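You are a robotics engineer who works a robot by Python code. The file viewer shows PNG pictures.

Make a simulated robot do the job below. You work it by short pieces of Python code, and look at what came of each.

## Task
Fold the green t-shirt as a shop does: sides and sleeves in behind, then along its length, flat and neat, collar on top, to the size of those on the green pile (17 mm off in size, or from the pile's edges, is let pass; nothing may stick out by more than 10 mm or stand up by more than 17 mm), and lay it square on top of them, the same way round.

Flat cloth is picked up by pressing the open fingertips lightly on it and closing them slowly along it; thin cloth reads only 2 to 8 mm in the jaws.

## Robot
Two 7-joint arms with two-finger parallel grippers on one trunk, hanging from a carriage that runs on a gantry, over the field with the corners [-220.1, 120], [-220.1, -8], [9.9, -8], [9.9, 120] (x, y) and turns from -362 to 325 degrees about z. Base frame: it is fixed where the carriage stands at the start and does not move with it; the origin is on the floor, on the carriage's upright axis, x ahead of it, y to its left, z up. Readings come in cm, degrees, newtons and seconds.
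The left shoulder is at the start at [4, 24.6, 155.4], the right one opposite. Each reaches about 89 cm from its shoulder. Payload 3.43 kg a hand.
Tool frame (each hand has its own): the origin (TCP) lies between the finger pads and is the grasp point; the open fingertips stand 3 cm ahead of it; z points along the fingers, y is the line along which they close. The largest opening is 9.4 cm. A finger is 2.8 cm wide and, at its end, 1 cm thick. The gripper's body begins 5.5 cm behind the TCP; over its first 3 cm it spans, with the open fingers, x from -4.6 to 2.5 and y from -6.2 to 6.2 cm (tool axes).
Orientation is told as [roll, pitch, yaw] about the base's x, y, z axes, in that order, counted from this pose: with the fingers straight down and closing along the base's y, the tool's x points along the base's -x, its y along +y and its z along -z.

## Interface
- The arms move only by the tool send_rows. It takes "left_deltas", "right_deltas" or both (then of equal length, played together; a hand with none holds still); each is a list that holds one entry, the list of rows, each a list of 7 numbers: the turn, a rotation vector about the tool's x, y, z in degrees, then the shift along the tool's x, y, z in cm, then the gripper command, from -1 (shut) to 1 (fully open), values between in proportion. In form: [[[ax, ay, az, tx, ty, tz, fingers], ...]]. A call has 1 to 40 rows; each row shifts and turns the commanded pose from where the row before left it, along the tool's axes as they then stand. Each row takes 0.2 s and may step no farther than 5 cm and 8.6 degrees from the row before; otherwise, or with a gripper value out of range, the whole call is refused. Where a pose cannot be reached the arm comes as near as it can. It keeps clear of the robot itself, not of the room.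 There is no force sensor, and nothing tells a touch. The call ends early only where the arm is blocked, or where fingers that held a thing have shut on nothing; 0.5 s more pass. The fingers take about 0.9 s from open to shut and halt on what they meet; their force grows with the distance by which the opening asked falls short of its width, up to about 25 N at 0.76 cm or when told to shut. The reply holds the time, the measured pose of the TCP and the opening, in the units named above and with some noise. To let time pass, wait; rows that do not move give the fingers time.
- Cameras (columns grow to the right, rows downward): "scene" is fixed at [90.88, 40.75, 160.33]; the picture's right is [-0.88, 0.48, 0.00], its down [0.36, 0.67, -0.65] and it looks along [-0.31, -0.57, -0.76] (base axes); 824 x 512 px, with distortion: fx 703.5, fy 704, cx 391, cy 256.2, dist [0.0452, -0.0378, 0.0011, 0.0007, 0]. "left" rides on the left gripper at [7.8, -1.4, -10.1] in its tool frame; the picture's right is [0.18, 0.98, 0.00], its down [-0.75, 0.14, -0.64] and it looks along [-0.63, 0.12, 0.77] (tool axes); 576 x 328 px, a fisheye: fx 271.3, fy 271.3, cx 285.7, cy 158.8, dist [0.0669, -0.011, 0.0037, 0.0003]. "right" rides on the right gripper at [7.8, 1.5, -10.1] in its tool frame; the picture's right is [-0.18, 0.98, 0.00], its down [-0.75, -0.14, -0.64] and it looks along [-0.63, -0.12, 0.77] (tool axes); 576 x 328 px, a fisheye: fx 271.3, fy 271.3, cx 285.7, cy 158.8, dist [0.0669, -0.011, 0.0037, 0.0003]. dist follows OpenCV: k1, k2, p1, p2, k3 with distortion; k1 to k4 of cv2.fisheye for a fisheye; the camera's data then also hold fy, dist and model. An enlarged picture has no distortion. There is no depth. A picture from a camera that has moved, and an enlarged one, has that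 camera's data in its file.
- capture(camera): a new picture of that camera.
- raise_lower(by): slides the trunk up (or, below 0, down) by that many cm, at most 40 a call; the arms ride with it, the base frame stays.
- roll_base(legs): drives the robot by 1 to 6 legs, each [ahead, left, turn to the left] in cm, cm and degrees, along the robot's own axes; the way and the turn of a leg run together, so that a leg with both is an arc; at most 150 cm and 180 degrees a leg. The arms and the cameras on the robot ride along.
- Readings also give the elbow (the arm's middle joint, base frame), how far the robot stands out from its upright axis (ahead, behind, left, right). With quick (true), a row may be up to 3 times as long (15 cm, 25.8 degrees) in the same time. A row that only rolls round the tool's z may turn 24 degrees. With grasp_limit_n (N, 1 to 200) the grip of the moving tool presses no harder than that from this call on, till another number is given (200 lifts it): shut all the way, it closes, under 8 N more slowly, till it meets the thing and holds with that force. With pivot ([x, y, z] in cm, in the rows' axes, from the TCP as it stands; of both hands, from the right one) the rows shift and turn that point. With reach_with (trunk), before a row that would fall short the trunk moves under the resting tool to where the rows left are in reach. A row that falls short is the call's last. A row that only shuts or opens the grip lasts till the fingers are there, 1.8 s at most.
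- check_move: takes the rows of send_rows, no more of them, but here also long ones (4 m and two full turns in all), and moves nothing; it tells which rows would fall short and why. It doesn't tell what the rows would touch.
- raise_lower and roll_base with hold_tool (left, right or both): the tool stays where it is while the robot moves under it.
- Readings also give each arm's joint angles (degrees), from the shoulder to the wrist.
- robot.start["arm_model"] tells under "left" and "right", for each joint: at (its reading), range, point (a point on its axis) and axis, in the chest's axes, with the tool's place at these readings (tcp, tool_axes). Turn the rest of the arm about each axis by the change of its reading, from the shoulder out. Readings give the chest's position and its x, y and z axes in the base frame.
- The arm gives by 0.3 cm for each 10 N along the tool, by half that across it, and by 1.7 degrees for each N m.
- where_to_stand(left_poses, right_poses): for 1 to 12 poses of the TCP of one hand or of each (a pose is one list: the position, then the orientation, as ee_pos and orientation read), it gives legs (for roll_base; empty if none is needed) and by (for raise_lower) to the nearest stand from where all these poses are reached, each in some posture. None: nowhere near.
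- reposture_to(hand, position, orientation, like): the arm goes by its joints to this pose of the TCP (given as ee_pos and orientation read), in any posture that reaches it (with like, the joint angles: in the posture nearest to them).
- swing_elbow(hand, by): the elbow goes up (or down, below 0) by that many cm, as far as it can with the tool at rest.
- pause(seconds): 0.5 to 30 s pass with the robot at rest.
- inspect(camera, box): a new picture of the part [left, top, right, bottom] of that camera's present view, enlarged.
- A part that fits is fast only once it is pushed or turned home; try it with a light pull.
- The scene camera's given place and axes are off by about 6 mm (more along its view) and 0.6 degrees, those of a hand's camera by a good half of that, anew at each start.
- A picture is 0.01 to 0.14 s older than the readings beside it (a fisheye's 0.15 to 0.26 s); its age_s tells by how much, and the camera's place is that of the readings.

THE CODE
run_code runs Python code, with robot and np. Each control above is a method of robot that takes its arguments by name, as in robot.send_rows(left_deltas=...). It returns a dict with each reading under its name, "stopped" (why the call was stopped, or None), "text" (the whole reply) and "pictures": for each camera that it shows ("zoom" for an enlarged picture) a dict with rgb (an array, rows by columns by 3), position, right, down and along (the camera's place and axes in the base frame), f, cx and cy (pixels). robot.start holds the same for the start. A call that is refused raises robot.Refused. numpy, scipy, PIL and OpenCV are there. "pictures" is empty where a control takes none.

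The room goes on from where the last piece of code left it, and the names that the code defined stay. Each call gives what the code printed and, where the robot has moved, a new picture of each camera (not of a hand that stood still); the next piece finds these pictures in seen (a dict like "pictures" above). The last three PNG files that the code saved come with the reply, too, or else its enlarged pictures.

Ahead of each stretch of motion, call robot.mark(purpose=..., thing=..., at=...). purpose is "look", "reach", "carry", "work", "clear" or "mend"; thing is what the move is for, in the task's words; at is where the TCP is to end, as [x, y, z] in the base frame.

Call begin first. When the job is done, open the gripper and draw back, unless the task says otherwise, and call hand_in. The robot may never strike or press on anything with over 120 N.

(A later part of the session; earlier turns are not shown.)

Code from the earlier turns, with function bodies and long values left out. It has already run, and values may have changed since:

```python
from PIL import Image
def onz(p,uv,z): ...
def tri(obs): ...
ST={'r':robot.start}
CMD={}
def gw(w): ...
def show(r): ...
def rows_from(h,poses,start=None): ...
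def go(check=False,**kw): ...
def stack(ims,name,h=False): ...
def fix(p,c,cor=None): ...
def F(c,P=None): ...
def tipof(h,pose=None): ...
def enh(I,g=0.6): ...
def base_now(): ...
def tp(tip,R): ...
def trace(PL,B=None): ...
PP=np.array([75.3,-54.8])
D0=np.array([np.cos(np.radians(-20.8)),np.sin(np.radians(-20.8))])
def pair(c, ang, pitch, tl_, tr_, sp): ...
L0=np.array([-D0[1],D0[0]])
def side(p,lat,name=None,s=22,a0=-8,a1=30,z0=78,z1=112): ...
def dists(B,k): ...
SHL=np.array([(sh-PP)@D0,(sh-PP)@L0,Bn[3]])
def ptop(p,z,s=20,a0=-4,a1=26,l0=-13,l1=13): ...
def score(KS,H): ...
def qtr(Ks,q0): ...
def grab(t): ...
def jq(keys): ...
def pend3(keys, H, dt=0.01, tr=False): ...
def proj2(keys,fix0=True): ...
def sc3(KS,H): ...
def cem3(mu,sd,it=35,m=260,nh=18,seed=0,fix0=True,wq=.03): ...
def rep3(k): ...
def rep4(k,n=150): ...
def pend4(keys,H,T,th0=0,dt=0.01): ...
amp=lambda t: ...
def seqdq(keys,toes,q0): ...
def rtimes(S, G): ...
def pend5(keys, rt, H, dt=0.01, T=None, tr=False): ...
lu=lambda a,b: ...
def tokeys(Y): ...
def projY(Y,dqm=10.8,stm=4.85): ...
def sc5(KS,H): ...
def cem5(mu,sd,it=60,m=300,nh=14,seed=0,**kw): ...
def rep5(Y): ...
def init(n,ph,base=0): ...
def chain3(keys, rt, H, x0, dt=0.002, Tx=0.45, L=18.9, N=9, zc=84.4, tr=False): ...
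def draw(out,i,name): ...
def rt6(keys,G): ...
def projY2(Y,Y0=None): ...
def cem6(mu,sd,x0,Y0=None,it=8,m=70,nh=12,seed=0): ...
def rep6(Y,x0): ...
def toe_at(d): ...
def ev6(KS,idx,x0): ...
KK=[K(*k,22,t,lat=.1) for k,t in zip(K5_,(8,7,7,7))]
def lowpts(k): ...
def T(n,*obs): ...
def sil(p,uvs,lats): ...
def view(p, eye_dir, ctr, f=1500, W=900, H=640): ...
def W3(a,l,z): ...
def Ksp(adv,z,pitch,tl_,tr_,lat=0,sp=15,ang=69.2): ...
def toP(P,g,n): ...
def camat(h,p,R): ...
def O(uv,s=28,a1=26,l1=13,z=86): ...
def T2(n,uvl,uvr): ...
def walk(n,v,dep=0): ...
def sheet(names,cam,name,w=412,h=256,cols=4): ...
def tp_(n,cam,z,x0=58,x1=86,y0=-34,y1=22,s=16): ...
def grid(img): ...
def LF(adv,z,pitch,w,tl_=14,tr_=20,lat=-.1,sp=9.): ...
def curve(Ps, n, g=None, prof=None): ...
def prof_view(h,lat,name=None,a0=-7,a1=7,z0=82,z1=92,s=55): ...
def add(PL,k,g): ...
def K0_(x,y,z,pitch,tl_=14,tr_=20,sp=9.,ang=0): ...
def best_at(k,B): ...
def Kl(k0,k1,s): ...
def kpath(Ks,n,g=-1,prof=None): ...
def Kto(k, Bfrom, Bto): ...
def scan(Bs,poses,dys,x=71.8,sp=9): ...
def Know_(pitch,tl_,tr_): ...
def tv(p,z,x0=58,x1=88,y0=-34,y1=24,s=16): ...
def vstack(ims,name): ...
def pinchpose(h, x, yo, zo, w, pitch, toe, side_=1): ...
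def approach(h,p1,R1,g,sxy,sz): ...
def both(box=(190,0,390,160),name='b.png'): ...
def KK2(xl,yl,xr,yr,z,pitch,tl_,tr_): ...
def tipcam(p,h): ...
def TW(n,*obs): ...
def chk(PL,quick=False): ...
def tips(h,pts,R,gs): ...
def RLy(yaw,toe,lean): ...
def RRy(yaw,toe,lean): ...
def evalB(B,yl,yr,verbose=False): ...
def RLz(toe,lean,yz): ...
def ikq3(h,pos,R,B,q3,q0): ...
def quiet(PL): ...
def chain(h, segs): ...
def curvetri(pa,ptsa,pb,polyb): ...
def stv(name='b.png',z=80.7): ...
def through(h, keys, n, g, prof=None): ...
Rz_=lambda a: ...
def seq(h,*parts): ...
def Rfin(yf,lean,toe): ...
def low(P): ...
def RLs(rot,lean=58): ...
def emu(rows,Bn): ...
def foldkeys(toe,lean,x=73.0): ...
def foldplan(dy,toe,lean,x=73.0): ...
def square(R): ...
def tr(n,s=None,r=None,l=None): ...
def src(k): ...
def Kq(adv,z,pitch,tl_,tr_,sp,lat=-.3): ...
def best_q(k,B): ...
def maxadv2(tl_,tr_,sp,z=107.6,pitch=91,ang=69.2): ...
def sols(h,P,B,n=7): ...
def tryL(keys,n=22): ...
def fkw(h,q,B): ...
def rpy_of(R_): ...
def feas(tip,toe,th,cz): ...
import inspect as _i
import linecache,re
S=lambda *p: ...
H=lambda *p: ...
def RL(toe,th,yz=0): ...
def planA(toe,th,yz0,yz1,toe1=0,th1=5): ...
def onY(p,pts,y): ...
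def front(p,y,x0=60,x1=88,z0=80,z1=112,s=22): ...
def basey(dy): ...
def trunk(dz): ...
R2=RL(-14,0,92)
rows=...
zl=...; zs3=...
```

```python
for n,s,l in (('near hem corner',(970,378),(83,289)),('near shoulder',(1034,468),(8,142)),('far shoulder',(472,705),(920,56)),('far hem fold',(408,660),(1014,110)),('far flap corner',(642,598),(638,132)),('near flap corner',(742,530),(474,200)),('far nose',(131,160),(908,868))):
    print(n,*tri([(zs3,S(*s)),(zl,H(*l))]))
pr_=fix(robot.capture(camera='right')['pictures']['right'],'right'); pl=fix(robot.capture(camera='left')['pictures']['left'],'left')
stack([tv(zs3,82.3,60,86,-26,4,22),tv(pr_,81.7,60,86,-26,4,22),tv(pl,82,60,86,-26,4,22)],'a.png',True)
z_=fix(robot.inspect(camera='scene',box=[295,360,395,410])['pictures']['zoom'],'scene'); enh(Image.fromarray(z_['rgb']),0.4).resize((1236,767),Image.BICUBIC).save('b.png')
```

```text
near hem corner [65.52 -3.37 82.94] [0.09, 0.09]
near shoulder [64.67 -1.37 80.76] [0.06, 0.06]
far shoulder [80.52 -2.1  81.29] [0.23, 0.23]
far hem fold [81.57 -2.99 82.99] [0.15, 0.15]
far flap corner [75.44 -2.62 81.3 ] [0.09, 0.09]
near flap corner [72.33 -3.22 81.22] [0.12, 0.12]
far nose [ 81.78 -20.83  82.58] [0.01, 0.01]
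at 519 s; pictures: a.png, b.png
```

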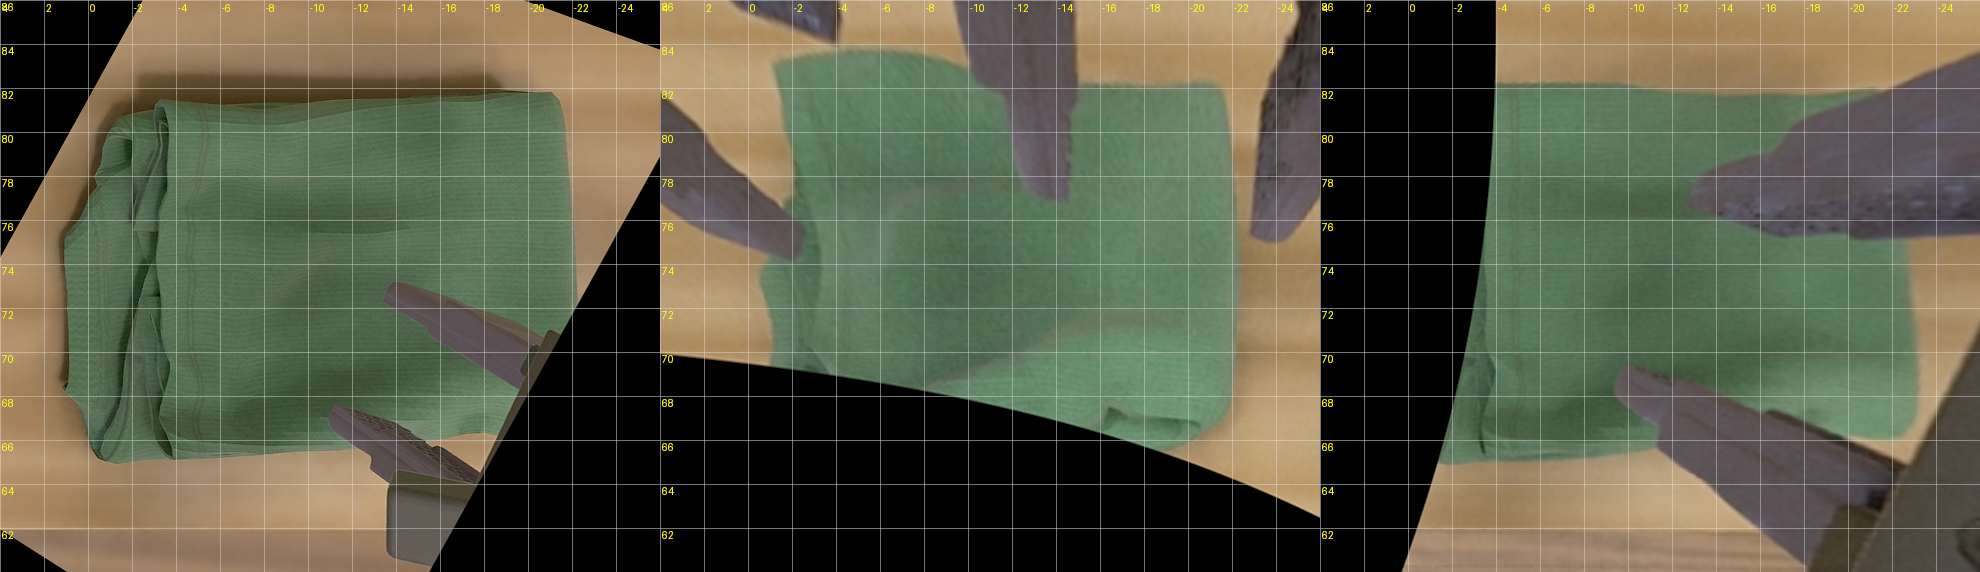

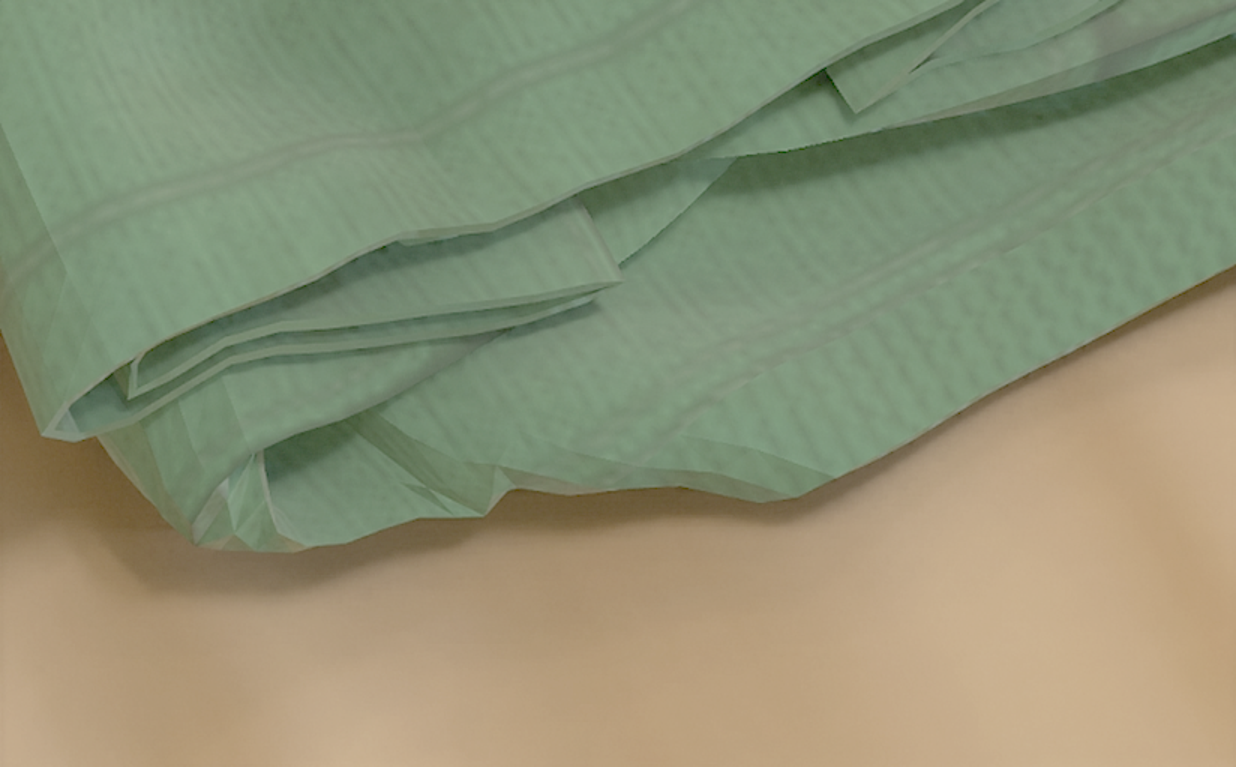

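```python
robot.mark(purpose='reach',thing='green t-shirt (its fold)',at=[79.4,-20.6,83.7])
ok=False
for tl_ in (12,11,10):
    Pp=pair(*K0_(74.0,-20.45,91.3,-12,tl_,16,9.5,2.7))
    tL=Pp['left'][0]+3*Pp['left'][1][:,2]; tR=Pp['right'][0]+3*Pp['right'][1][:,2]
    for mids in ([((75.5,-12.5,90.2),RL(-2,0,48)),((78.2,-17.8,90.6),RL(5,5,20))],[((76.5,-12.5,90.0),RL(-4,-1,48)),((78.6,-18.5,90.4),RL(4,4,20))]):
        PL={'left':through('left',mids+[(tL,Pp['left'][1])],18,gw(4.5)),'right':through('right',[(tR+[0,0,.05],Pp['right'][1])],18,gw(4.5))}
        t=robot.check_move(**{h+'_deltas':[rows_from(h,PL[h])] for h in PL})['text'][:130]; print(tl_,t)
        if 'every row' in t: ok=True; break
    if ok: break
if ok and chk(PL):
    go(**PL); za,zb=both((190,0,390,200),'a.png')
```

```text
12 every row is in reach
every row is in reach {'left': (1.0, 5.7), 'right': (0.1, 0.2)}
t 522.6 stopped None chest [9.86, -7.75, 128.99] base [9.6, -7.8, -30.6]
  left [79.5, -20.82, 94.31] [-12.4, -11.6, -174.8] w 4.5 q [68.1, 0.5, -0.5, 16.0, -14.7, -101.1, -131.0]
  right [68.55, -21.36, 94.28] [12.3, -15.8, -0.6] w 4.29 q [86.3, -18.7, -110.2, 39.7, -54.5, 14.2, 123.5]
  err left [ 0.1  -0.01  0.14]
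  err right [ 0.09 -0.05  0.11]
at 523 s; pictures: scene, right, left, a.png
```

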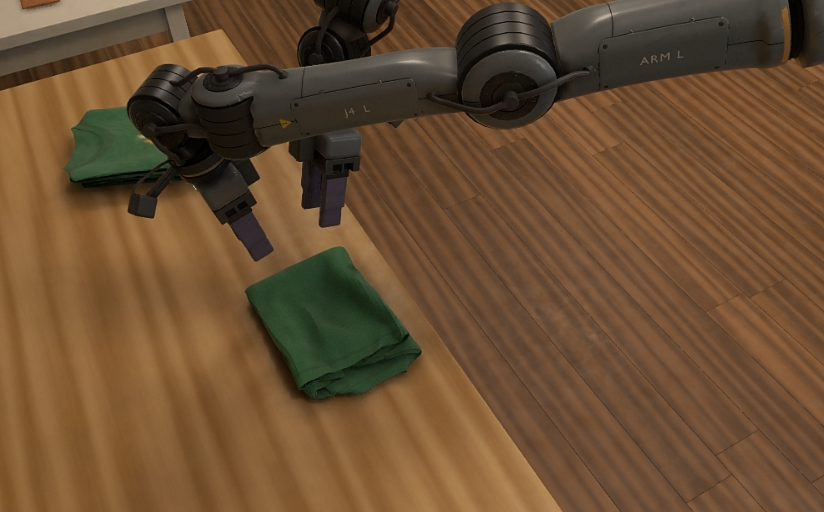

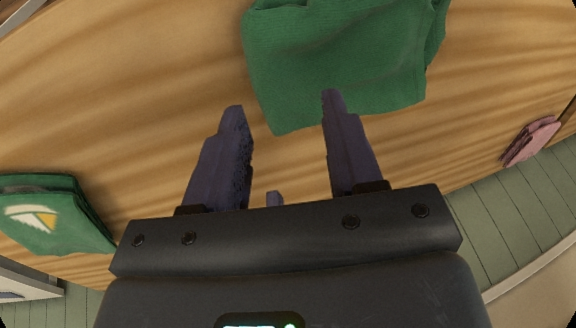

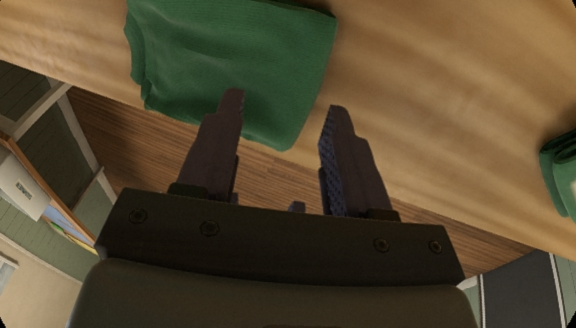

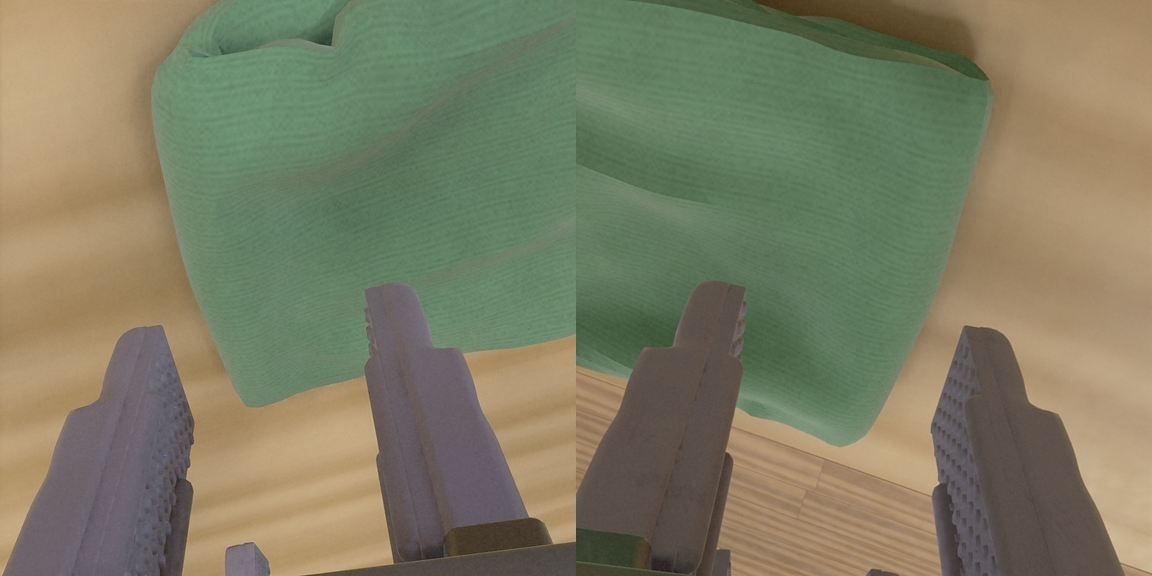

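```python
for z in (81.5,82): 
    print('R',z,onz(za,[(152,95),(160,160),(178,240),(200,310),(225,370),(245,405)],z)[:,:2].round(2).tolist())
    print('L',z,onz(zb,[(991-576,88),(977-576,160),(955-576,235),(925-576,315),(895-576,380),(868-576,430)],z)[:,:2].round(2).tolist())
print('far corner',tri([(zb,(985-576,80)),(za,(250,406))]),'near corner',tri([(za,(195,55)),(zb,(845-576,445))]))
B=base_now()
for dz in (-6.8,-8,-9.2):
    Pp=pair(*K0_(74.0,-20.25,80.87,-12,12,16,9.5,2.7))
    PLt={h:emu([Pp[h][:2]+(0,)],(B[0],B[1],B[2],B[3]+dz)) for h in Pp}
    print(dz,robot.check_move(**{h+'_deltas':[rows_from(h,PLt[h])] for h in PLt})['text'][:150])
```

```text
R 81.5 [[67.7, -21.73], [69.68, -22.05], [72.69, -22.25], [76.04, -22.23], [79.68, -21.95], [82.31, -21.51]]
L 81.5 [[81.38, -21.68], [79.31, -22.06], [76.66, -22.31], [73.09, -22.39], [69.4, -22.25], [65.86, -21.95]]
R 82 [[67.46, -21.73], [69.4, -22.05], [72.34, -22.24], [75.61, -22.22], [79.16, -21.95], [81.73, -21.52]]
L 82 [[81.56, -21.66], [79.54, -22.04], [76.95, -22.28], [73.47, -22.36], [69.86, -22.22], [66.41, -21.93]]
far corner (array([ 81.75, -21.37,  82.13]), [0.06, 0.06]) near corner (array([ 66.24, -20.77,  83.2 ]), [0.4, 0.4])
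-6.8 left hand would fall short: row 1 (row 1: the arm is stretched; short by 1.3 cm and 0.0 degrees; the last pose is in reach with the trunk moved by -5.
-8 every row is in reach
-9.2 every row is in reach
at 523 s; pictures: scene
```

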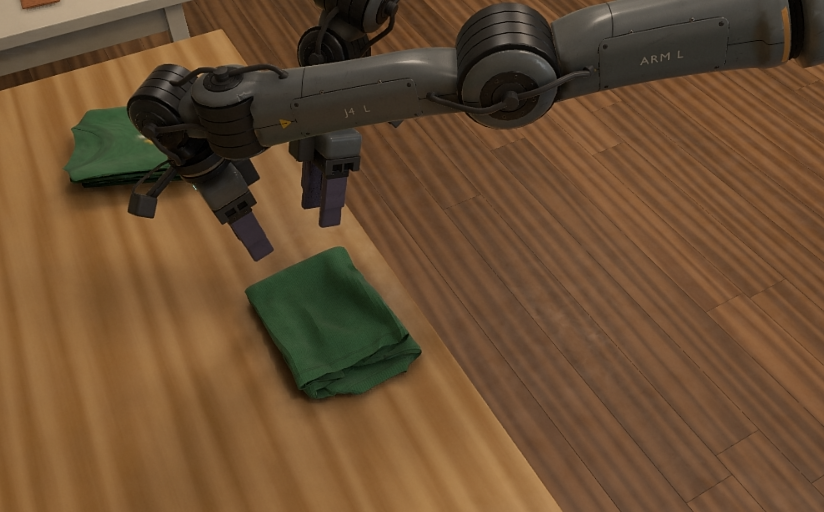

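```python
r=trunk(-9.3)
Pp=pair(*K0_(74.0,-20.12,80.87,-12,12,16,9.5,2.3))
PL={h:through(h,[(Pp[h][0]+3*Pp[h][1][:,2]+[0,0,0 if h=='left' else .05],Pp[h][1])],4,gw(4.5)) for h in Pp}
if not r['stopped'] and chk(PL):
    r=go(**PL); za,zb=both((190,0,390,200),'a.png')
```

```text
trunk None (9.9, -7.76, -30.6, 119.81) [ 78.9 -20.2  82.2] [ 69.4 -20.8  82.2]
every row is in reach {'left': (0.5, 0.1), 'right': (0.5, 0.2)}
t 525.4 stopped None chest [9.87, -7.76, 119.82] base [9.59, -7.8, -30.6]
  left [79.36, -20.58, 83.78] [-12.3, -11.5, -174.8] w 4.47 q [66.9, 0.6, -1.0, 16.2, -13.2, -99.8, -132.4]
  right [68.43, -20.95, 83.84] [12.5, -15.4, -1.2] w 4.29 q [84.7, -19.9, -110.9, 37.7, -54.0, 14.3, 123.5]
  err left [-0.03 -0.07  0.04]
  err right [-0.02 -0.01  0.1 ]
at 525 s; pictures: scene, right, left, a.png
```

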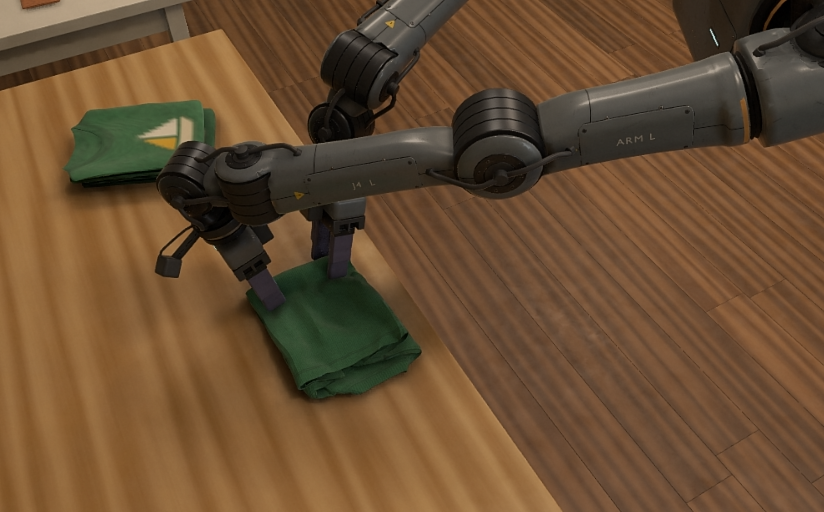

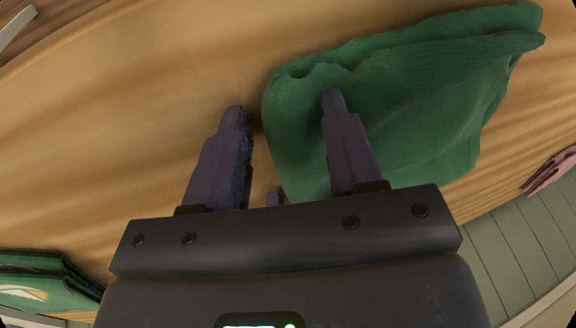

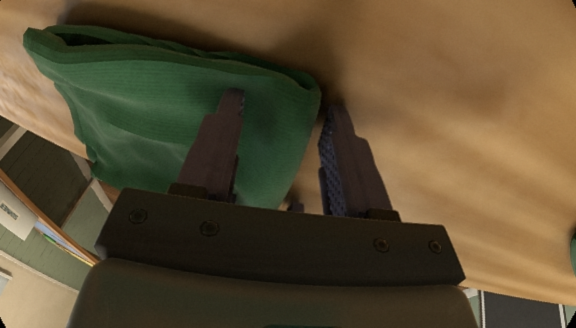

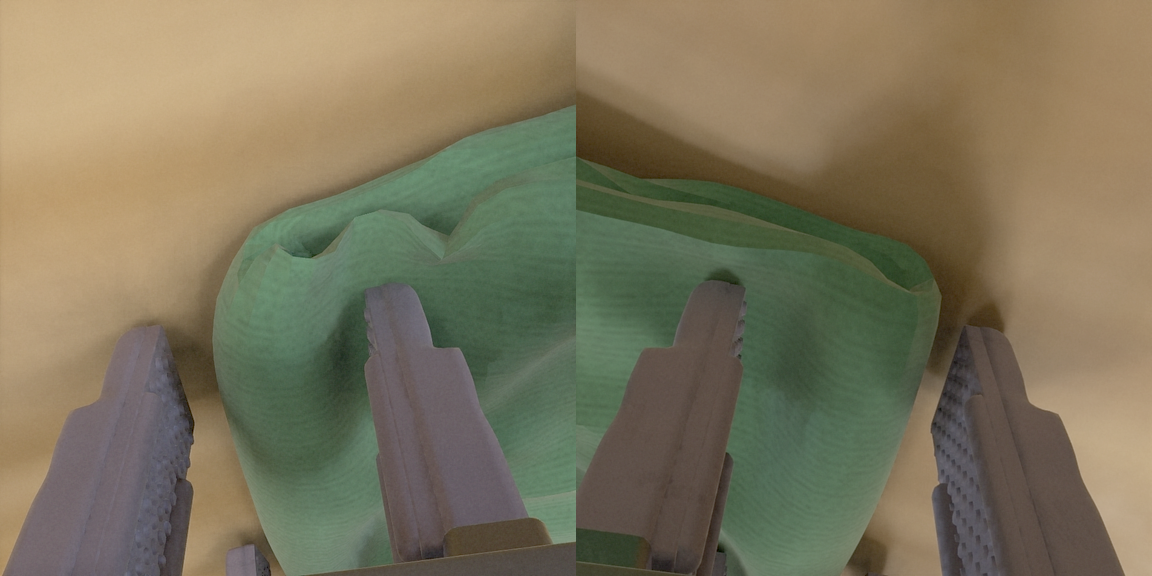

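```python
PL={}
for h in ('left','right'):
    p,R_=CMD[h]; U=np.array([0,0,1.])
    PL[h]=[(p+z*U,R_,gw(w)) for z,w in ((0,3.5),(0,2.8),(0.15,2.8),(0.15,2.2),(0.38,2.2),(0.38,1.6),(0.38,0),(0.38,0))]
r=go(**PL); za,zb=both((190,0,390,200),'c.png')
if min(r['left_grip_width'],r['right_grip_width'])>.62:
    robot.mark(purpose='carry',thing='green t-shirt',at=[79.3,-20.6,108.6])
    r=trunk(24.5)
    zs3=fix(robot.inspect(camera='scene',box=[180,120,450,370])['pictures']['zoom'],'scene'); enh(Image.fromarray(zs3['rgb']),0.45).resize((1236,767),Image.BICUBIC).save('b.png')
    za,zb=both((200,0,370,170),'a.png')
```

```text
t 533.7 stopped None chest [9.89, -7.74, 119.68] base [9.6, -7.8, -30.6]
  left [79.41, -20.46, 84.08] [-12.5, -11.8, -174.8] w 0.9 q [66.7, 0.5, -0.9, 17.3, -12.3, -101.0, -133.2]
  right [68.48, -20.81, 84.28] [12.9, -15.4, -1.1] w 0.75 q [85.2, -19.6, -110.2, 38.3, -54.4, 14.3, 123.5]
  err left [ 0.02  0.05 -0.04]
  err right [0.03 0.13 0.16]
trunk None (9.85, -7.75, -30.6, 144.22) [ 78.6 -19.9 105.5] [ 69.1 -20.2 105.6]
at 539 s; pictures: scene, right, left, c.png, b.png, a.png
```

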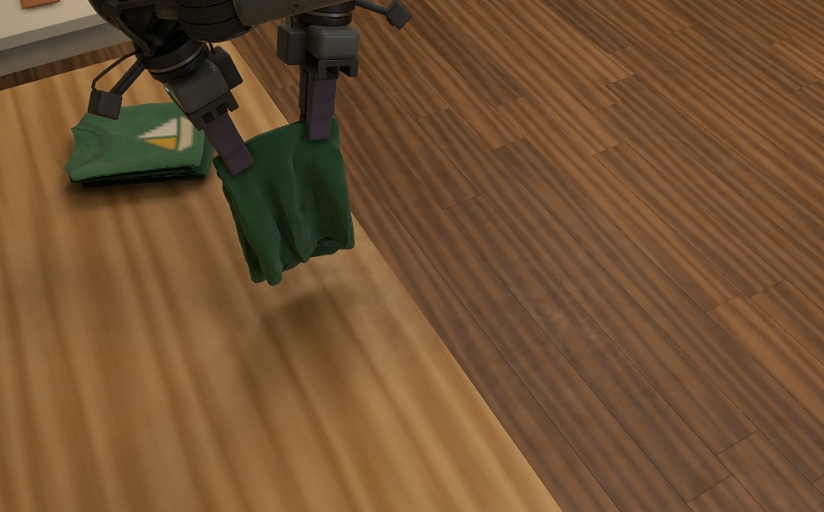

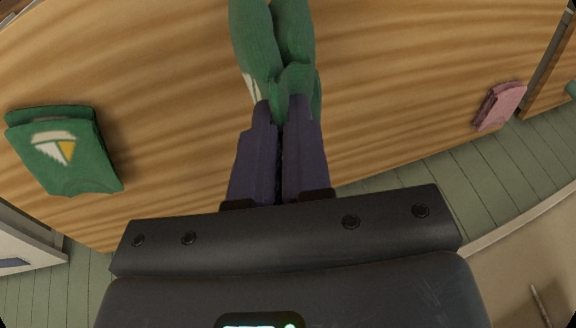

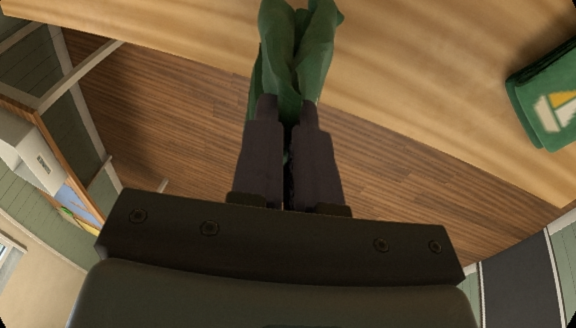

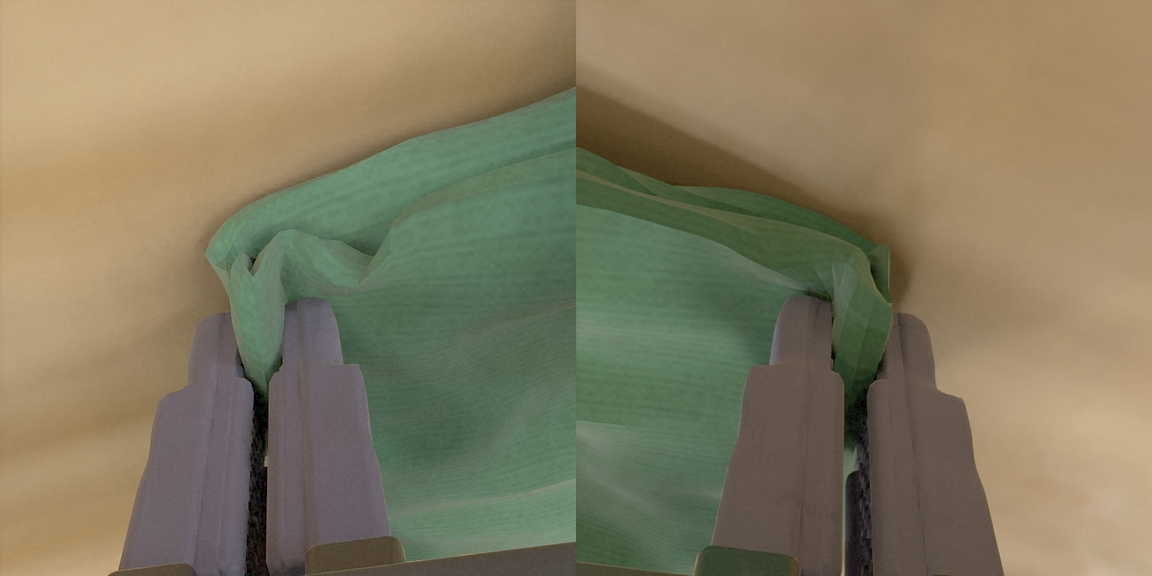

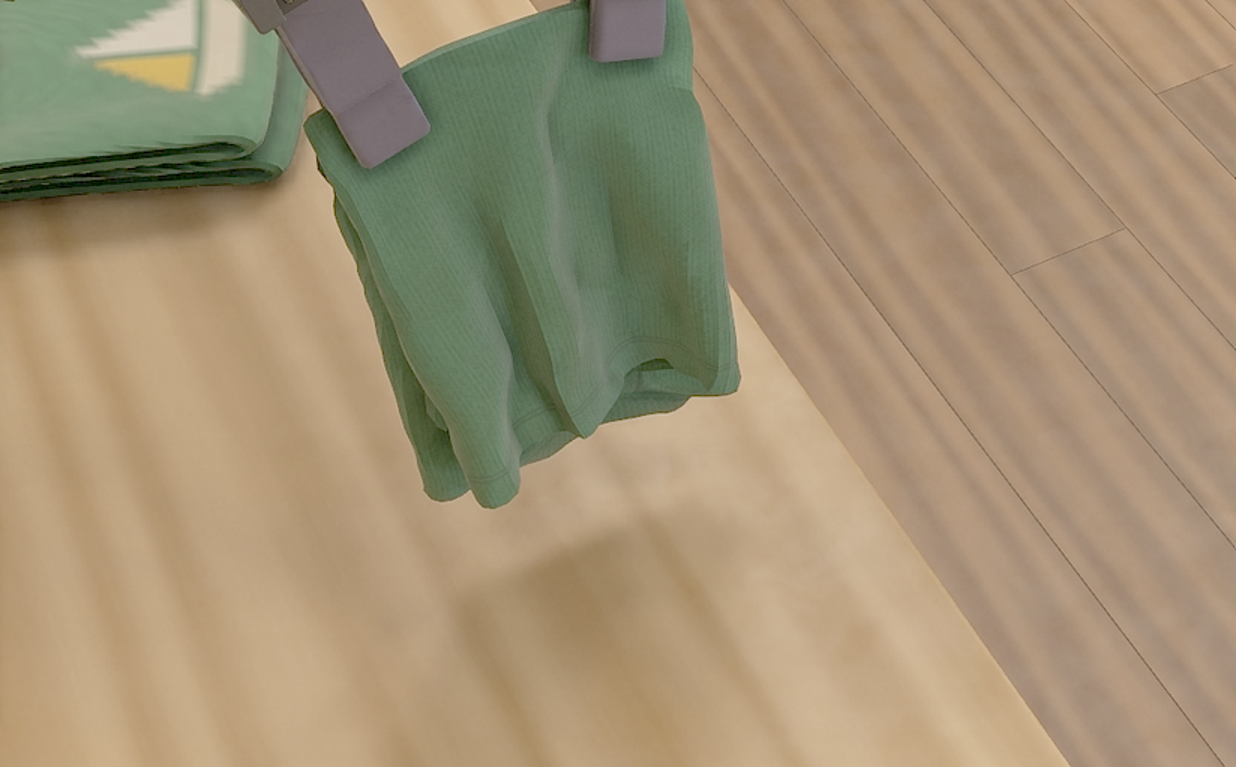

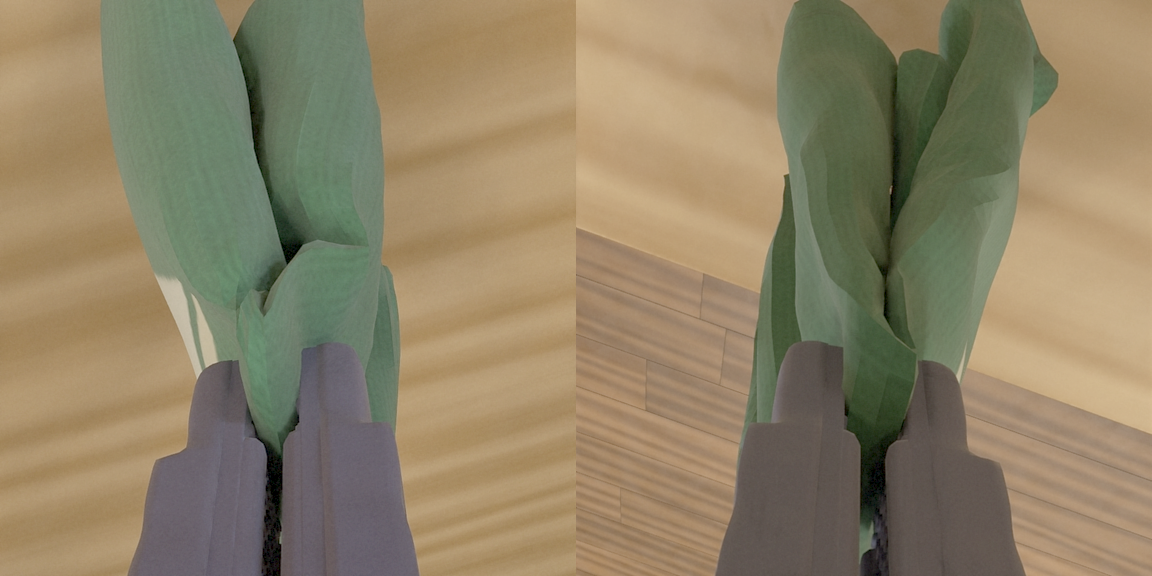

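```python
show(ST['r'])
print('hem far',tri([(zs3,S(492,505)),(zb,(810-576,5))]))
print('collar far', onY(zs3,[S(440,502)],-19.5),'near',onY(zs3,[S(738,390)],-17),onY(zs3,[S(738,390)],-19.5))
pr_=fix(robot.capture(camera='right')['pictures']['right'],'right'); pl=fix(robot.capture(camera='left')['pictures']['left'],'left')
front(zs3,-18.5).save('a.png')
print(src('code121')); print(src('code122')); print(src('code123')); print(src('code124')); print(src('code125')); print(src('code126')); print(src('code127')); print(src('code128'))
```

```text
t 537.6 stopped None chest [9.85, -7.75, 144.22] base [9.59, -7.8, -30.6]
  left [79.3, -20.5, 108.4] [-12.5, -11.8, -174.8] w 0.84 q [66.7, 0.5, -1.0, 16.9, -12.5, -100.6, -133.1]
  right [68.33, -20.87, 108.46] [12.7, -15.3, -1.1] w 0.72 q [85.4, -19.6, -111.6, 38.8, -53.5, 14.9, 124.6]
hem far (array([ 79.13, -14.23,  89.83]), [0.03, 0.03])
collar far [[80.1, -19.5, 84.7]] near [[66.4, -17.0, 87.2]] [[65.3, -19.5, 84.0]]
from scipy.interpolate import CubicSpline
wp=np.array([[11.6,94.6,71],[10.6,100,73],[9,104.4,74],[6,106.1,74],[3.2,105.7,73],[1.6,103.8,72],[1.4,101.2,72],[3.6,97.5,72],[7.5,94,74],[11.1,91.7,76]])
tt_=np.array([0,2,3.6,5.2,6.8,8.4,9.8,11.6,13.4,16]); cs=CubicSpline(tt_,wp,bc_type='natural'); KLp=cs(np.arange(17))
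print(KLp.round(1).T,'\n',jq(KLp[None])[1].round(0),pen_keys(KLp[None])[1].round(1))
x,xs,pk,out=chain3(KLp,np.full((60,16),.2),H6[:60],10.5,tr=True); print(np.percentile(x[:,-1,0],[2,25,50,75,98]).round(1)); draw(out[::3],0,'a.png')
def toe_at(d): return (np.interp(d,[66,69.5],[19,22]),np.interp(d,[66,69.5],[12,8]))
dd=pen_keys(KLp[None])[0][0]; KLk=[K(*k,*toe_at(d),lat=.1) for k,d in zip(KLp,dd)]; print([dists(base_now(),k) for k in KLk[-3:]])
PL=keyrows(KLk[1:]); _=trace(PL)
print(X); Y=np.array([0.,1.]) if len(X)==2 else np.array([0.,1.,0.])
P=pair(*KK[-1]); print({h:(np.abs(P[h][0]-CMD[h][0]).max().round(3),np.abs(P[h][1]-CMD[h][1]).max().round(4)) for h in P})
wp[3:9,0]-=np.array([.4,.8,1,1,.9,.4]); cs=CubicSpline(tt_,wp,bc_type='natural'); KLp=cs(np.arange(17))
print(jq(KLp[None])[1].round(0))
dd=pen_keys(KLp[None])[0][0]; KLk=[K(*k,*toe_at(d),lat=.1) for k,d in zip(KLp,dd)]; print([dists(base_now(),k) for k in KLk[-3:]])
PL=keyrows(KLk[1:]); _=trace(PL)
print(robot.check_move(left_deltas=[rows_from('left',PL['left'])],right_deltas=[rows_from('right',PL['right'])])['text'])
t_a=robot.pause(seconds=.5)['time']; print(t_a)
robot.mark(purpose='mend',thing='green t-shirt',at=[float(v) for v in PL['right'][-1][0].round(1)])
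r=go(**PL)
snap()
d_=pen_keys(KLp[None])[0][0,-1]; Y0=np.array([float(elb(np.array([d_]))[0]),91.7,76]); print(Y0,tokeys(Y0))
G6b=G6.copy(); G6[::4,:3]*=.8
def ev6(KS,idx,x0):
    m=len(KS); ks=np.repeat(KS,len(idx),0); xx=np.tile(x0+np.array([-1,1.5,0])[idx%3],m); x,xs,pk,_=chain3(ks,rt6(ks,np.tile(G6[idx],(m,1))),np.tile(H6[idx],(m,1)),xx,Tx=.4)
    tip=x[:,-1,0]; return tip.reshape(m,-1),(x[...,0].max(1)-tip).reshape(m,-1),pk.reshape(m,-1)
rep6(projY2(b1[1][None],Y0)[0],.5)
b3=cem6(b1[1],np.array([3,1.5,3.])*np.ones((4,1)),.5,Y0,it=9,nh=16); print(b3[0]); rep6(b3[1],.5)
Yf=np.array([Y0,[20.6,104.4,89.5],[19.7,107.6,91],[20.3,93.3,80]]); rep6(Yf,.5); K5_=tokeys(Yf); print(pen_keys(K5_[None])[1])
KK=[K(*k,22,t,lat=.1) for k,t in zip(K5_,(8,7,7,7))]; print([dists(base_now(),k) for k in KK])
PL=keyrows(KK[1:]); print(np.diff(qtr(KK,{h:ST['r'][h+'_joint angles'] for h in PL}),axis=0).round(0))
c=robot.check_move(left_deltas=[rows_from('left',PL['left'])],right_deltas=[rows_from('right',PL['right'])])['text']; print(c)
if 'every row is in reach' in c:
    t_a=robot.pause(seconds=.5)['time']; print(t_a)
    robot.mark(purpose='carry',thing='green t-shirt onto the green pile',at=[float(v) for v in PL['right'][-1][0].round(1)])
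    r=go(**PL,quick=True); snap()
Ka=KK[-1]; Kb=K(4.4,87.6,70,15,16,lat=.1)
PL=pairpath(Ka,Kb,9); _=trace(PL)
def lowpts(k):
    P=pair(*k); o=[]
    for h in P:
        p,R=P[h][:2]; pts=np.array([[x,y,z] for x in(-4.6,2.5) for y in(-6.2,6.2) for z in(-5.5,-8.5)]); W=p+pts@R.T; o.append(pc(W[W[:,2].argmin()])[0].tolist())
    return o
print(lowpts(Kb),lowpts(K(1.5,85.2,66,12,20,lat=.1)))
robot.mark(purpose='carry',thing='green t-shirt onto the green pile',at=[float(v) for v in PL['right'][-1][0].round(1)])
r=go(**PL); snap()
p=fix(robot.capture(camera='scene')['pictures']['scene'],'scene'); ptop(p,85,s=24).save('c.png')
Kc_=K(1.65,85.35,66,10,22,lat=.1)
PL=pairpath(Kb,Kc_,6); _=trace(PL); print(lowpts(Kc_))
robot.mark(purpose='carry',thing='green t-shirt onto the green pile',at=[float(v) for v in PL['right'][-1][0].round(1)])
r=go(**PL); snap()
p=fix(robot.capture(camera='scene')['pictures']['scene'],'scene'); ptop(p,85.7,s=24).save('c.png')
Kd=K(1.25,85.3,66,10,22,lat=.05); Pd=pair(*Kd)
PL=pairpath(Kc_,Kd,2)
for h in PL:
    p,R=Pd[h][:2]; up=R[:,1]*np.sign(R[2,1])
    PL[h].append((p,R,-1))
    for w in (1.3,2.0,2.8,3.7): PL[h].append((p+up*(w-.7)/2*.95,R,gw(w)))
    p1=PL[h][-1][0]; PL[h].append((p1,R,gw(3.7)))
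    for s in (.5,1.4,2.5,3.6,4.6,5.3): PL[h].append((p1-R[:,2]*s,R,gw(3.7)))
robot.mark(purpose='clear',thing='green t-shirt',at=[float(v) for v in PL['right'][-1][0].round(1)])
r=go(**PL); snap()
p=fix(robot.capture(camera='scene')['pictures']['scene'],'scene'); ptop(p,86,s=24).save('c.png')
at 539 s; pictures: a.png
```

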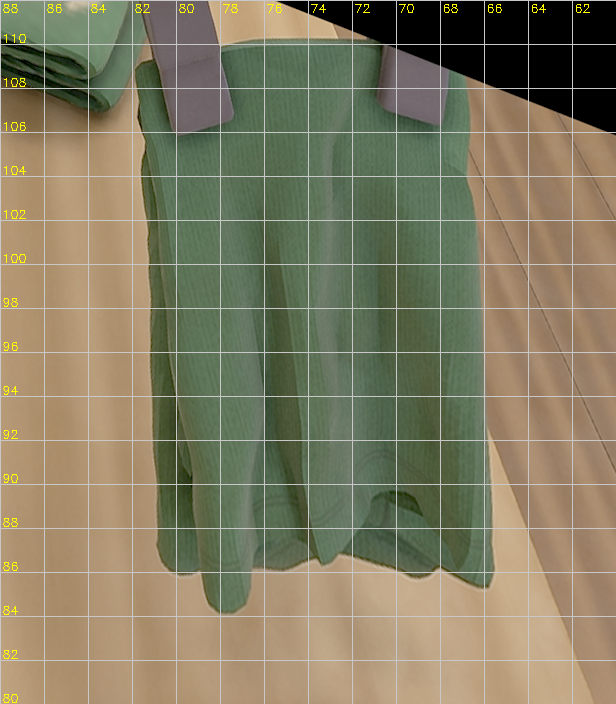

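```python
for tl_,tr_,sp in ((22,7,13),(17,13,9.5),(12,16,9.5),(14,14,9.5),(15,13,9.5),(16,12,9.5),(14,12,9.5),(16,10,9.5),(18,10,9.5)): print(tl_,tr_,sp,maxadv2(tl_,tr_,sp),maxadv2(tl_,tr_,sp,93.3,80))
```

```text
22 7 13 (13.8, np.float64(-30.0)) (12.17, np.float64(-30.0))
17 13 9.5 (12.98, np.float64(-31.0)) (11.48, np.float64(-31.0))
12 16 9.5 (12.57, np.float64(-31.0)) (10.91, np.float64(-31.0))
14 14 9.5 (12.82, np.float64(-31.0)) (11.17, np.float64(-31.0))
15 13 9.5 (12.93, np.float64(-31.0)) (11.28, np.float64(-31.0))
16 12 9.5 (13.04, np.float64(-31.0)) (11.39, np.float64(-31.5))
14 12 9.5 (12.87, np.float64(-31.5)) (11.39, np.float64(-31.5))
16 10 9.5 (13.08, np.float64(-31.5)) (11.6, np.float64(-31.5))
18 10 9.5 (13.21, np.float64(-31.0)) (11.6, np.float64(-31.5))
at 539 s; pictures: none, as the robot has not moved
```

```python
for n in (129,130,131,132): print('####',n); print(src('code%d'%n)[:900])
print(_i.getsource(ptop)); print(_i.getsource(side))
ims=[]
for nm in ('vl','vr','ul','ur'):
    p=globals()[nm]; print(nm,np.round(p['position'],1))
    ims.append(ptop(p,85.7,s=15))
stack(ims,'a.png',True)
```

```text
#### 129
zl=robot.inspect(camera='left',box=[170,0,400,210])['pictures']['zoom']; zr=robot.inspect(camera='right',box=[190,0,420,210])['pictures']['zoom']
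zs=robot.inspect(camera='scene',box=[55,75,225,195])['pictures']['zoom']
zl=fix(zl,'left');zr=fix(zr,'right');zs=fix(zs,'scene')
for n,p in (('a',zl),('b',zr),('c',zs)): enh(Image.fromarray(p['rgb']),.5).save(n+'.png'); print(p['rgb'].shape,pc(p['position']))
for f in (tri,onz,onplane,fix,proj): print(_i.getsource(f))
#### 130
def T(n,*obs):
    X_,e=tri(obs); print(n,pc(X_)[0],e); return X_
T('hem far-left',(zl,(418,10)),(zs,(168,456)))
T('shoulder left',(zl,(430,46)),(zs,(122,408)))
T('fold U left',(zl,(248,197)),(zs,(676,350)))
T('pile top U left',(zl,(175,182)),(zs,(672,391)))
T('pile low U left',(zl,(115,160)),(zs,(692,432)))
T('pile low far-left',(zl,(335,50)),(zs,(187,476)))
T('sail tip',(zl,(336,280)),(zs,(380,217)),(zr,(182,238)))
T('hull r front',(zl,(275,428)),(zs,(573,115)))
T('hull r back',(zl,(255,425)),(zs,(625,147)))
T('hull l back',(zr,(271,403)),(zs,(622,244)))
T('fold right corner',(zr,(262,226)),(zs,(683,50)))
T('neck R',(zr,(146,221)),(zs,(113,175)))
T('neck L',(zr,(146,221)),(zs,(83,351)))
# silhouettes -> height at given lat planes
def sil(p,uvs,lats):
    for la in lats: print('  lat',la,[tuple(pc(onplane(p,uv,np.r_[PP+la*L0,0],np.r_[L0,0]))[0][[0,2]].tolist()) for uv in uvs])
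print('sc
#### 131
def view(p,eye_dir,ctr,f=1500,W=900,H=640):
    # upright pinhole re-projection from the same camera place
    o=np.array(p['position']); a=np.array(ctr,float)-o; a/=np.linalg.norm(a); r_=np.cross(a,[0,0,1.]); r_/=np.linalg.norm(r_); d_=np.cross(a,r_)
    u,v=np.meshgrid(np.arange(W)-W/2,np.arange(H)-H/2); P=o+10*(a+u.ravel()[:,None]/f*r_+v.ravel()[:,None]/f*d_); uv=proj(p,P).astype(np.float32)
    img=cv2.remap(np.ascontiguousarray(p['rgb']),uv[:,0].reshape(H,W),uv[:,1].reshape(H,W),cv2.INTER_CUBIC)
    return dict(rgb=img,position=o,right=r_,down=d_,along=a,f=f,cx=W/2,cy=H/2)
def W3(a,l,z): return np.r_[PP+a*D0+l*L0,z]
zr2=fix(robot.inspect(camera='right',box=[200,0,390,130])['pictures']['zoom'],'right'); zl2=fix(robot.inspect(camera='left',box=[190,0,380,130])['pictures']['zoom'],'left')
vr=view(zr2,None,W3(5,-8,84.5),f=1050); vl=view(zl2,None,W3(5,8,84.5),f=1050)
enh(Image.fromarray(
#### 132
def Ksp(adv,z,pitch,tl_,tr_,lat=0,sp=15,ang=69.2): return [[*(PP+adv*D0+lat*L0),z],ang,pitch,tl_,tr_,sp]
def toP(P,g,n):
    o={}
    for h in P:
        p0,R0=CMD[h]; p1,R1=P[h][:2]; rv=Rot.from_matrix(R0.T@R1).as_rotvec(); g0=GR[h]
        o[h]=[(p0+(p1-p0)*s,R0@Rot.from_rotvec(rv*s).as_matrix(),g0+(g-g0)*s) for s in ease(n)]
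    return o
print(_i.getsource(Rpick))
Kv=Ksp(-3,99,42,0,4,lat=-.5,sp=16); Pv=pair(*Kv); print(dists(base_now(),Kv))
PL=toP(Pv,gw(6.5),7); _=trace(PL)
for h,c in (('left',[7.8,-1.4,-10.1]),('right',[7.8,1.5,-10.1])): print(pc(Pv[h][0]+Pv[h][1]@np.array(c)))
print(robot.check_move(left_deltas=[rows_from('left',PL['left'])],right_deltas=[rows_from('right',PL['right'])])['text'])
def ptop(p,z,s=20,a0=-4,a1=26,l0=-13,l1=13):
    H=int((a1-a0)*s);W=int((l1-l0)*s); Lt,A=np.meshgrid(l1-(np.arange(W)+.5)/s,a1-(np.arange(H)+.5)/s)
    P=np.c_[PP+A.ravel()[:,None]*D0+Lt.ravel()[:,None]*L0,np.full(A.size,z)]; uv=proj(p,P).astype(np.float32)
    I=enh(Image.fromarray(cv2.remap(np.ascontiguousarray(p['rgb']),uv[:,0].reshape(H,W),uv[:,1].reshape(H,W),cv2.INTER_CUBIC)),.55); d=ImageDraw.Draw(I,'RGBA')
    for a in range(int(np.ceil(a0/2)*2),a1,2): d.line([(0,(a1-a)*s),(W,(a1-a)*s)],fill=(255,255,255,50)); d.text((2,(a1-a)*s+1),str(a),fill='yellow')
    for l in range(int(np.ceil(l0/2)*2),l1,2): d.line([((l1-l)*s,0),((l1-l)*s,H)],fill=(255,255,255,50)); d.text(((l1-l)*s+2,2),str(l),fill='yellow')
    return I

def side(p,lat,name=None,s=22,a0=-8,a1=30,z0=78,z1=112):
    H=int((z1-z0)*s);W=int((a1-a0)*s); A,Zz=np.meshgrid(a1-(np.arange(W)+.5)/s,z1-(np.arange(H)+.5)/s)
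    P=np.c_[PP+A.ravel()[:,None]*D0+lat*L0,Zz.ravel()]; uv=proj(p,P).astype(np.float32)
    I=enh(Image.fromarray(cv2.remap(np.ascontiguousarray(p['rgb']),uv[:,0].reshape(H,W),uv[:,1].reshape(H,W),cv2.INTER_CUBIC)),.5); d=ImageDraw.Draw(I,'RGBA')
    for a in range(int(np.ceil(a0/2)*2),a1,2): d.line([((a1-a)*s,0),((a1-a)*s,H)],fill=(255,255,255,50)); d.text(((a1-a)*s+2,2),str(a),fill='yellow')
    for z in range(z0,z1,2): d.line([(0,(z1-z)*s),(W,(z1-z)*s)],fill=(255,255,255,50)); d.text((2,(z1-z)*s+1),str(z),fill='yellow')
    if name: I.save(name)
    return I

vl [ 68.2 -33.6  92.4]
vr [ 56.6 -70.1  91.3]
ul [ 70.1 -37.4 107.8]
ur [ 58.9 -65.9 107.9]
at 539 s; pictures: a.png
```

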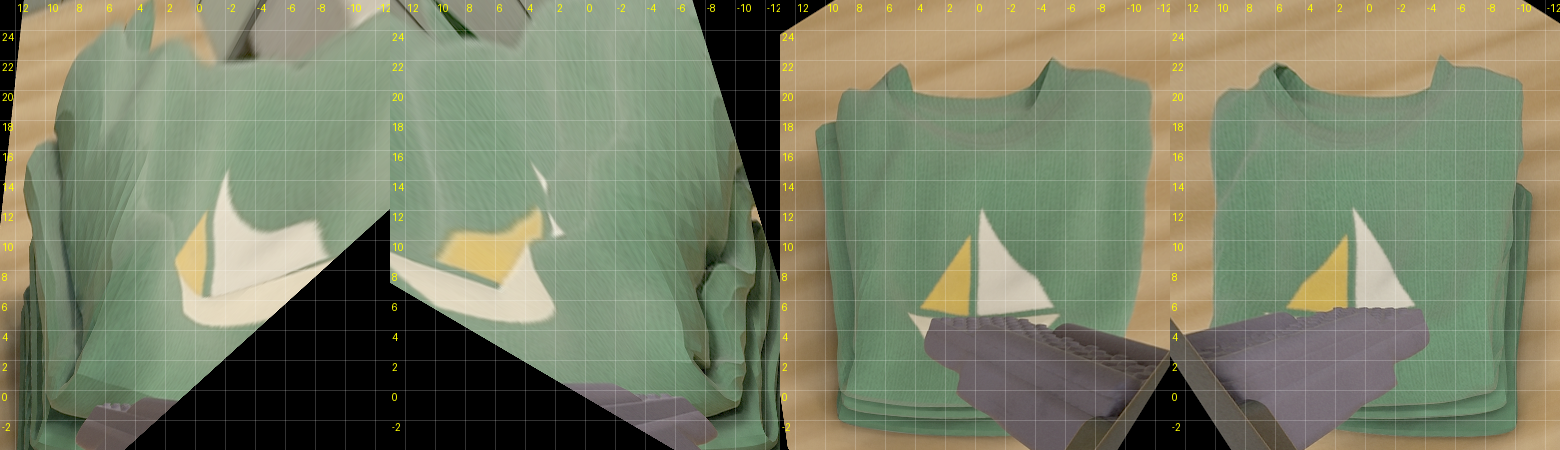

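```python
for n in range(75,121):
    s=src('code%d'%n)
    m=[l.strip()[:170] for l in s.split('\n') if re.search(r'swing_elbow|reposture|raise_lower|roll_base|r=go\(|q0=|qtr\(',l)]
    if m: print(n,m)
print(KK, SHL)
```

```text
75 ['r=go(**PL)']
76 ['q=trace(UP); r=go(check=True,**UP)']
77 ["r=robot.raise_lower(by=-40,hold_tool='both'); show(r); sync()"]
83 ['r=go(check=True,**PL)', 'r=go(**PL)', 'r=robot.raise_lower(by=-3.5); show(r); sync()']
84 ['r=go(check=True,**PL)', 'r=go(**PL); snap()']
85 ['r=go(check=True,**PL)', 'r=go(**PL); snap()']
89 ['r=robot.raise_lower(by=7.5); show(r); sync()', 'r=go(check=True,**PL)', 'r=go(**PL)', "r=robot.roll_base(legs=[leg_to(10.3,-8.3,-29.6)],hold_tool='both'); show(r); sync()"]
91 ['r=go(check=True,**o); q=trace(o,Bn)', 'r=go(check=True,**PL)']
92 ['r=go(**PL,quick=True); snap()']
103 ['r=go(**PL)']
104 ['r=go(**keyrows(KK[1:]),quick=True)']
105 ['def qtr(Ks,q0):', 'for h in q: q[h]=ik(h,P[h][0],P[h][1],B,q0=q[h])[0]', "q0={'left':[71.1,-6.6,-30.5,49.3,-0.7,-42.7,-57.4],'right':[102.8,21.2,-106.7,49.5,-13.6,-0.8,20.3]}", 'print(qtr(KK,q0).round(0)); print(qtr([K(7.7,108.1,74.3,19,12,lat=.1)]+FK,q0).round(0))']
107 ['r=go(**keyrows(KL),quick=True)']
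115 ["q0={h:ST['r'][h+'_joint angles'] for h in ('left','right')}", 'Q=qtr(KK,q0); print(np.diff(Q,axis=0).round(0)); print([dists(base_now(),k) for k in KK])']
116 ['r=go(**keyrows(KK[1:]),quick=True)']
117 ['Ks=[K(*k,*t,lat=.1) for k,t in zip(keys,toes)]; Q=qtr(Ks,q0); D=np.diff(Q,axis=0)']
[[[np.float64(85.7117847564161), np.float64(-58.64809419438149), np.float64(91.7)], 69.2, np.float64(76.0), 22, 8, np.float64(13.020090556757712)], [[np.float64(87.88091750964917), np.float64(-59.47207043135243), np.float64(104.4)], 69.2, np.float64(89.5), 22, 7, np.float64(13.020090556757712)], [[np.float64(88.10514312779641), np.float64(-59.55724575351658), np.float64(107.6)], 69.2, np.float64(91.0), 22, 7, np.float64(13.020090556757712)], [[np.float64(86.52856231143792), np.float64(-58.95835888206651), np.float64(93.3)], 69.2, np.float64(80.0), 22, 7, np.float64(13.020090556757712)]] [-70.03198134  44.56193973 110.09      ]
at 539 s; pictures: none, as the robot has not moved
```

```python
tL,tR=tipof('left'),tipof('right'); c0=(tL+tR)/2; v=tL-tR; sp0=float(np.linalg.norm(v[:2])); a0=float(np.degrees(np.arctan2(v[1],v[0]))); print(c0,sp0,a0)
LAT=-.25
def Kn(adv,z,pitch,tl_=15,tr_=11,lat=None): return Ksp(adv,z,pitch,tl_,tr_,LAT if lat is None else lat,sp0)
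k0=[c0,a0,-12.3,11.8,15.5,sp0]; km=[[*(PP-8*D0+8*L0),107.5],50,35,13,14,sp0]; k1=Kn(-0.6,105.6,72,14,12.5)
PL=kpath([k0,km,k1],30)
print([dists(base_now(),k) for k in (k0,km,k1)])
if chk(PL): _=trace(PL)
```

```text
[ 73.87972025 -20.06652286 105.58506489] 9.535195076606586 1.9097973403797879
[[69.9, 65.4], [61.2, 58.9], [67.8, 65.7]]
every row is in reach {'left': (1.2, 4.7), 'right': (1.9, 4.7)}
[(3.5, 0), (4.1, 0), (4.5, 0), (5.2, 0), (4.9, 0), (5.1, 0), (4.9, 0), (5.2, 0), (5.3, 0), (5.4, 0), (5.7, 0), (5.2, 0), (5.9, 0), (4.8, 0), (5.6, 0), (5.1, 0), (5.4, 0), (5.0, 0), (5.2, 0), (5.0, 0), (4.6, 0), (4.5, 0), (5.0, 0), (5.2, 0), (5.0, 0), (4.8, 0), (5.3, 0), (5.5, 0), (4.2, 0), (5.0, 0)]
{'left': array([ 38., -22., -11.,  38.,  20.,  -5., -91.]), 'right': array([  80.,   13., -146.,   49.,   25.,  -19.,   39.])}
at 539 s; pictures: scene
```

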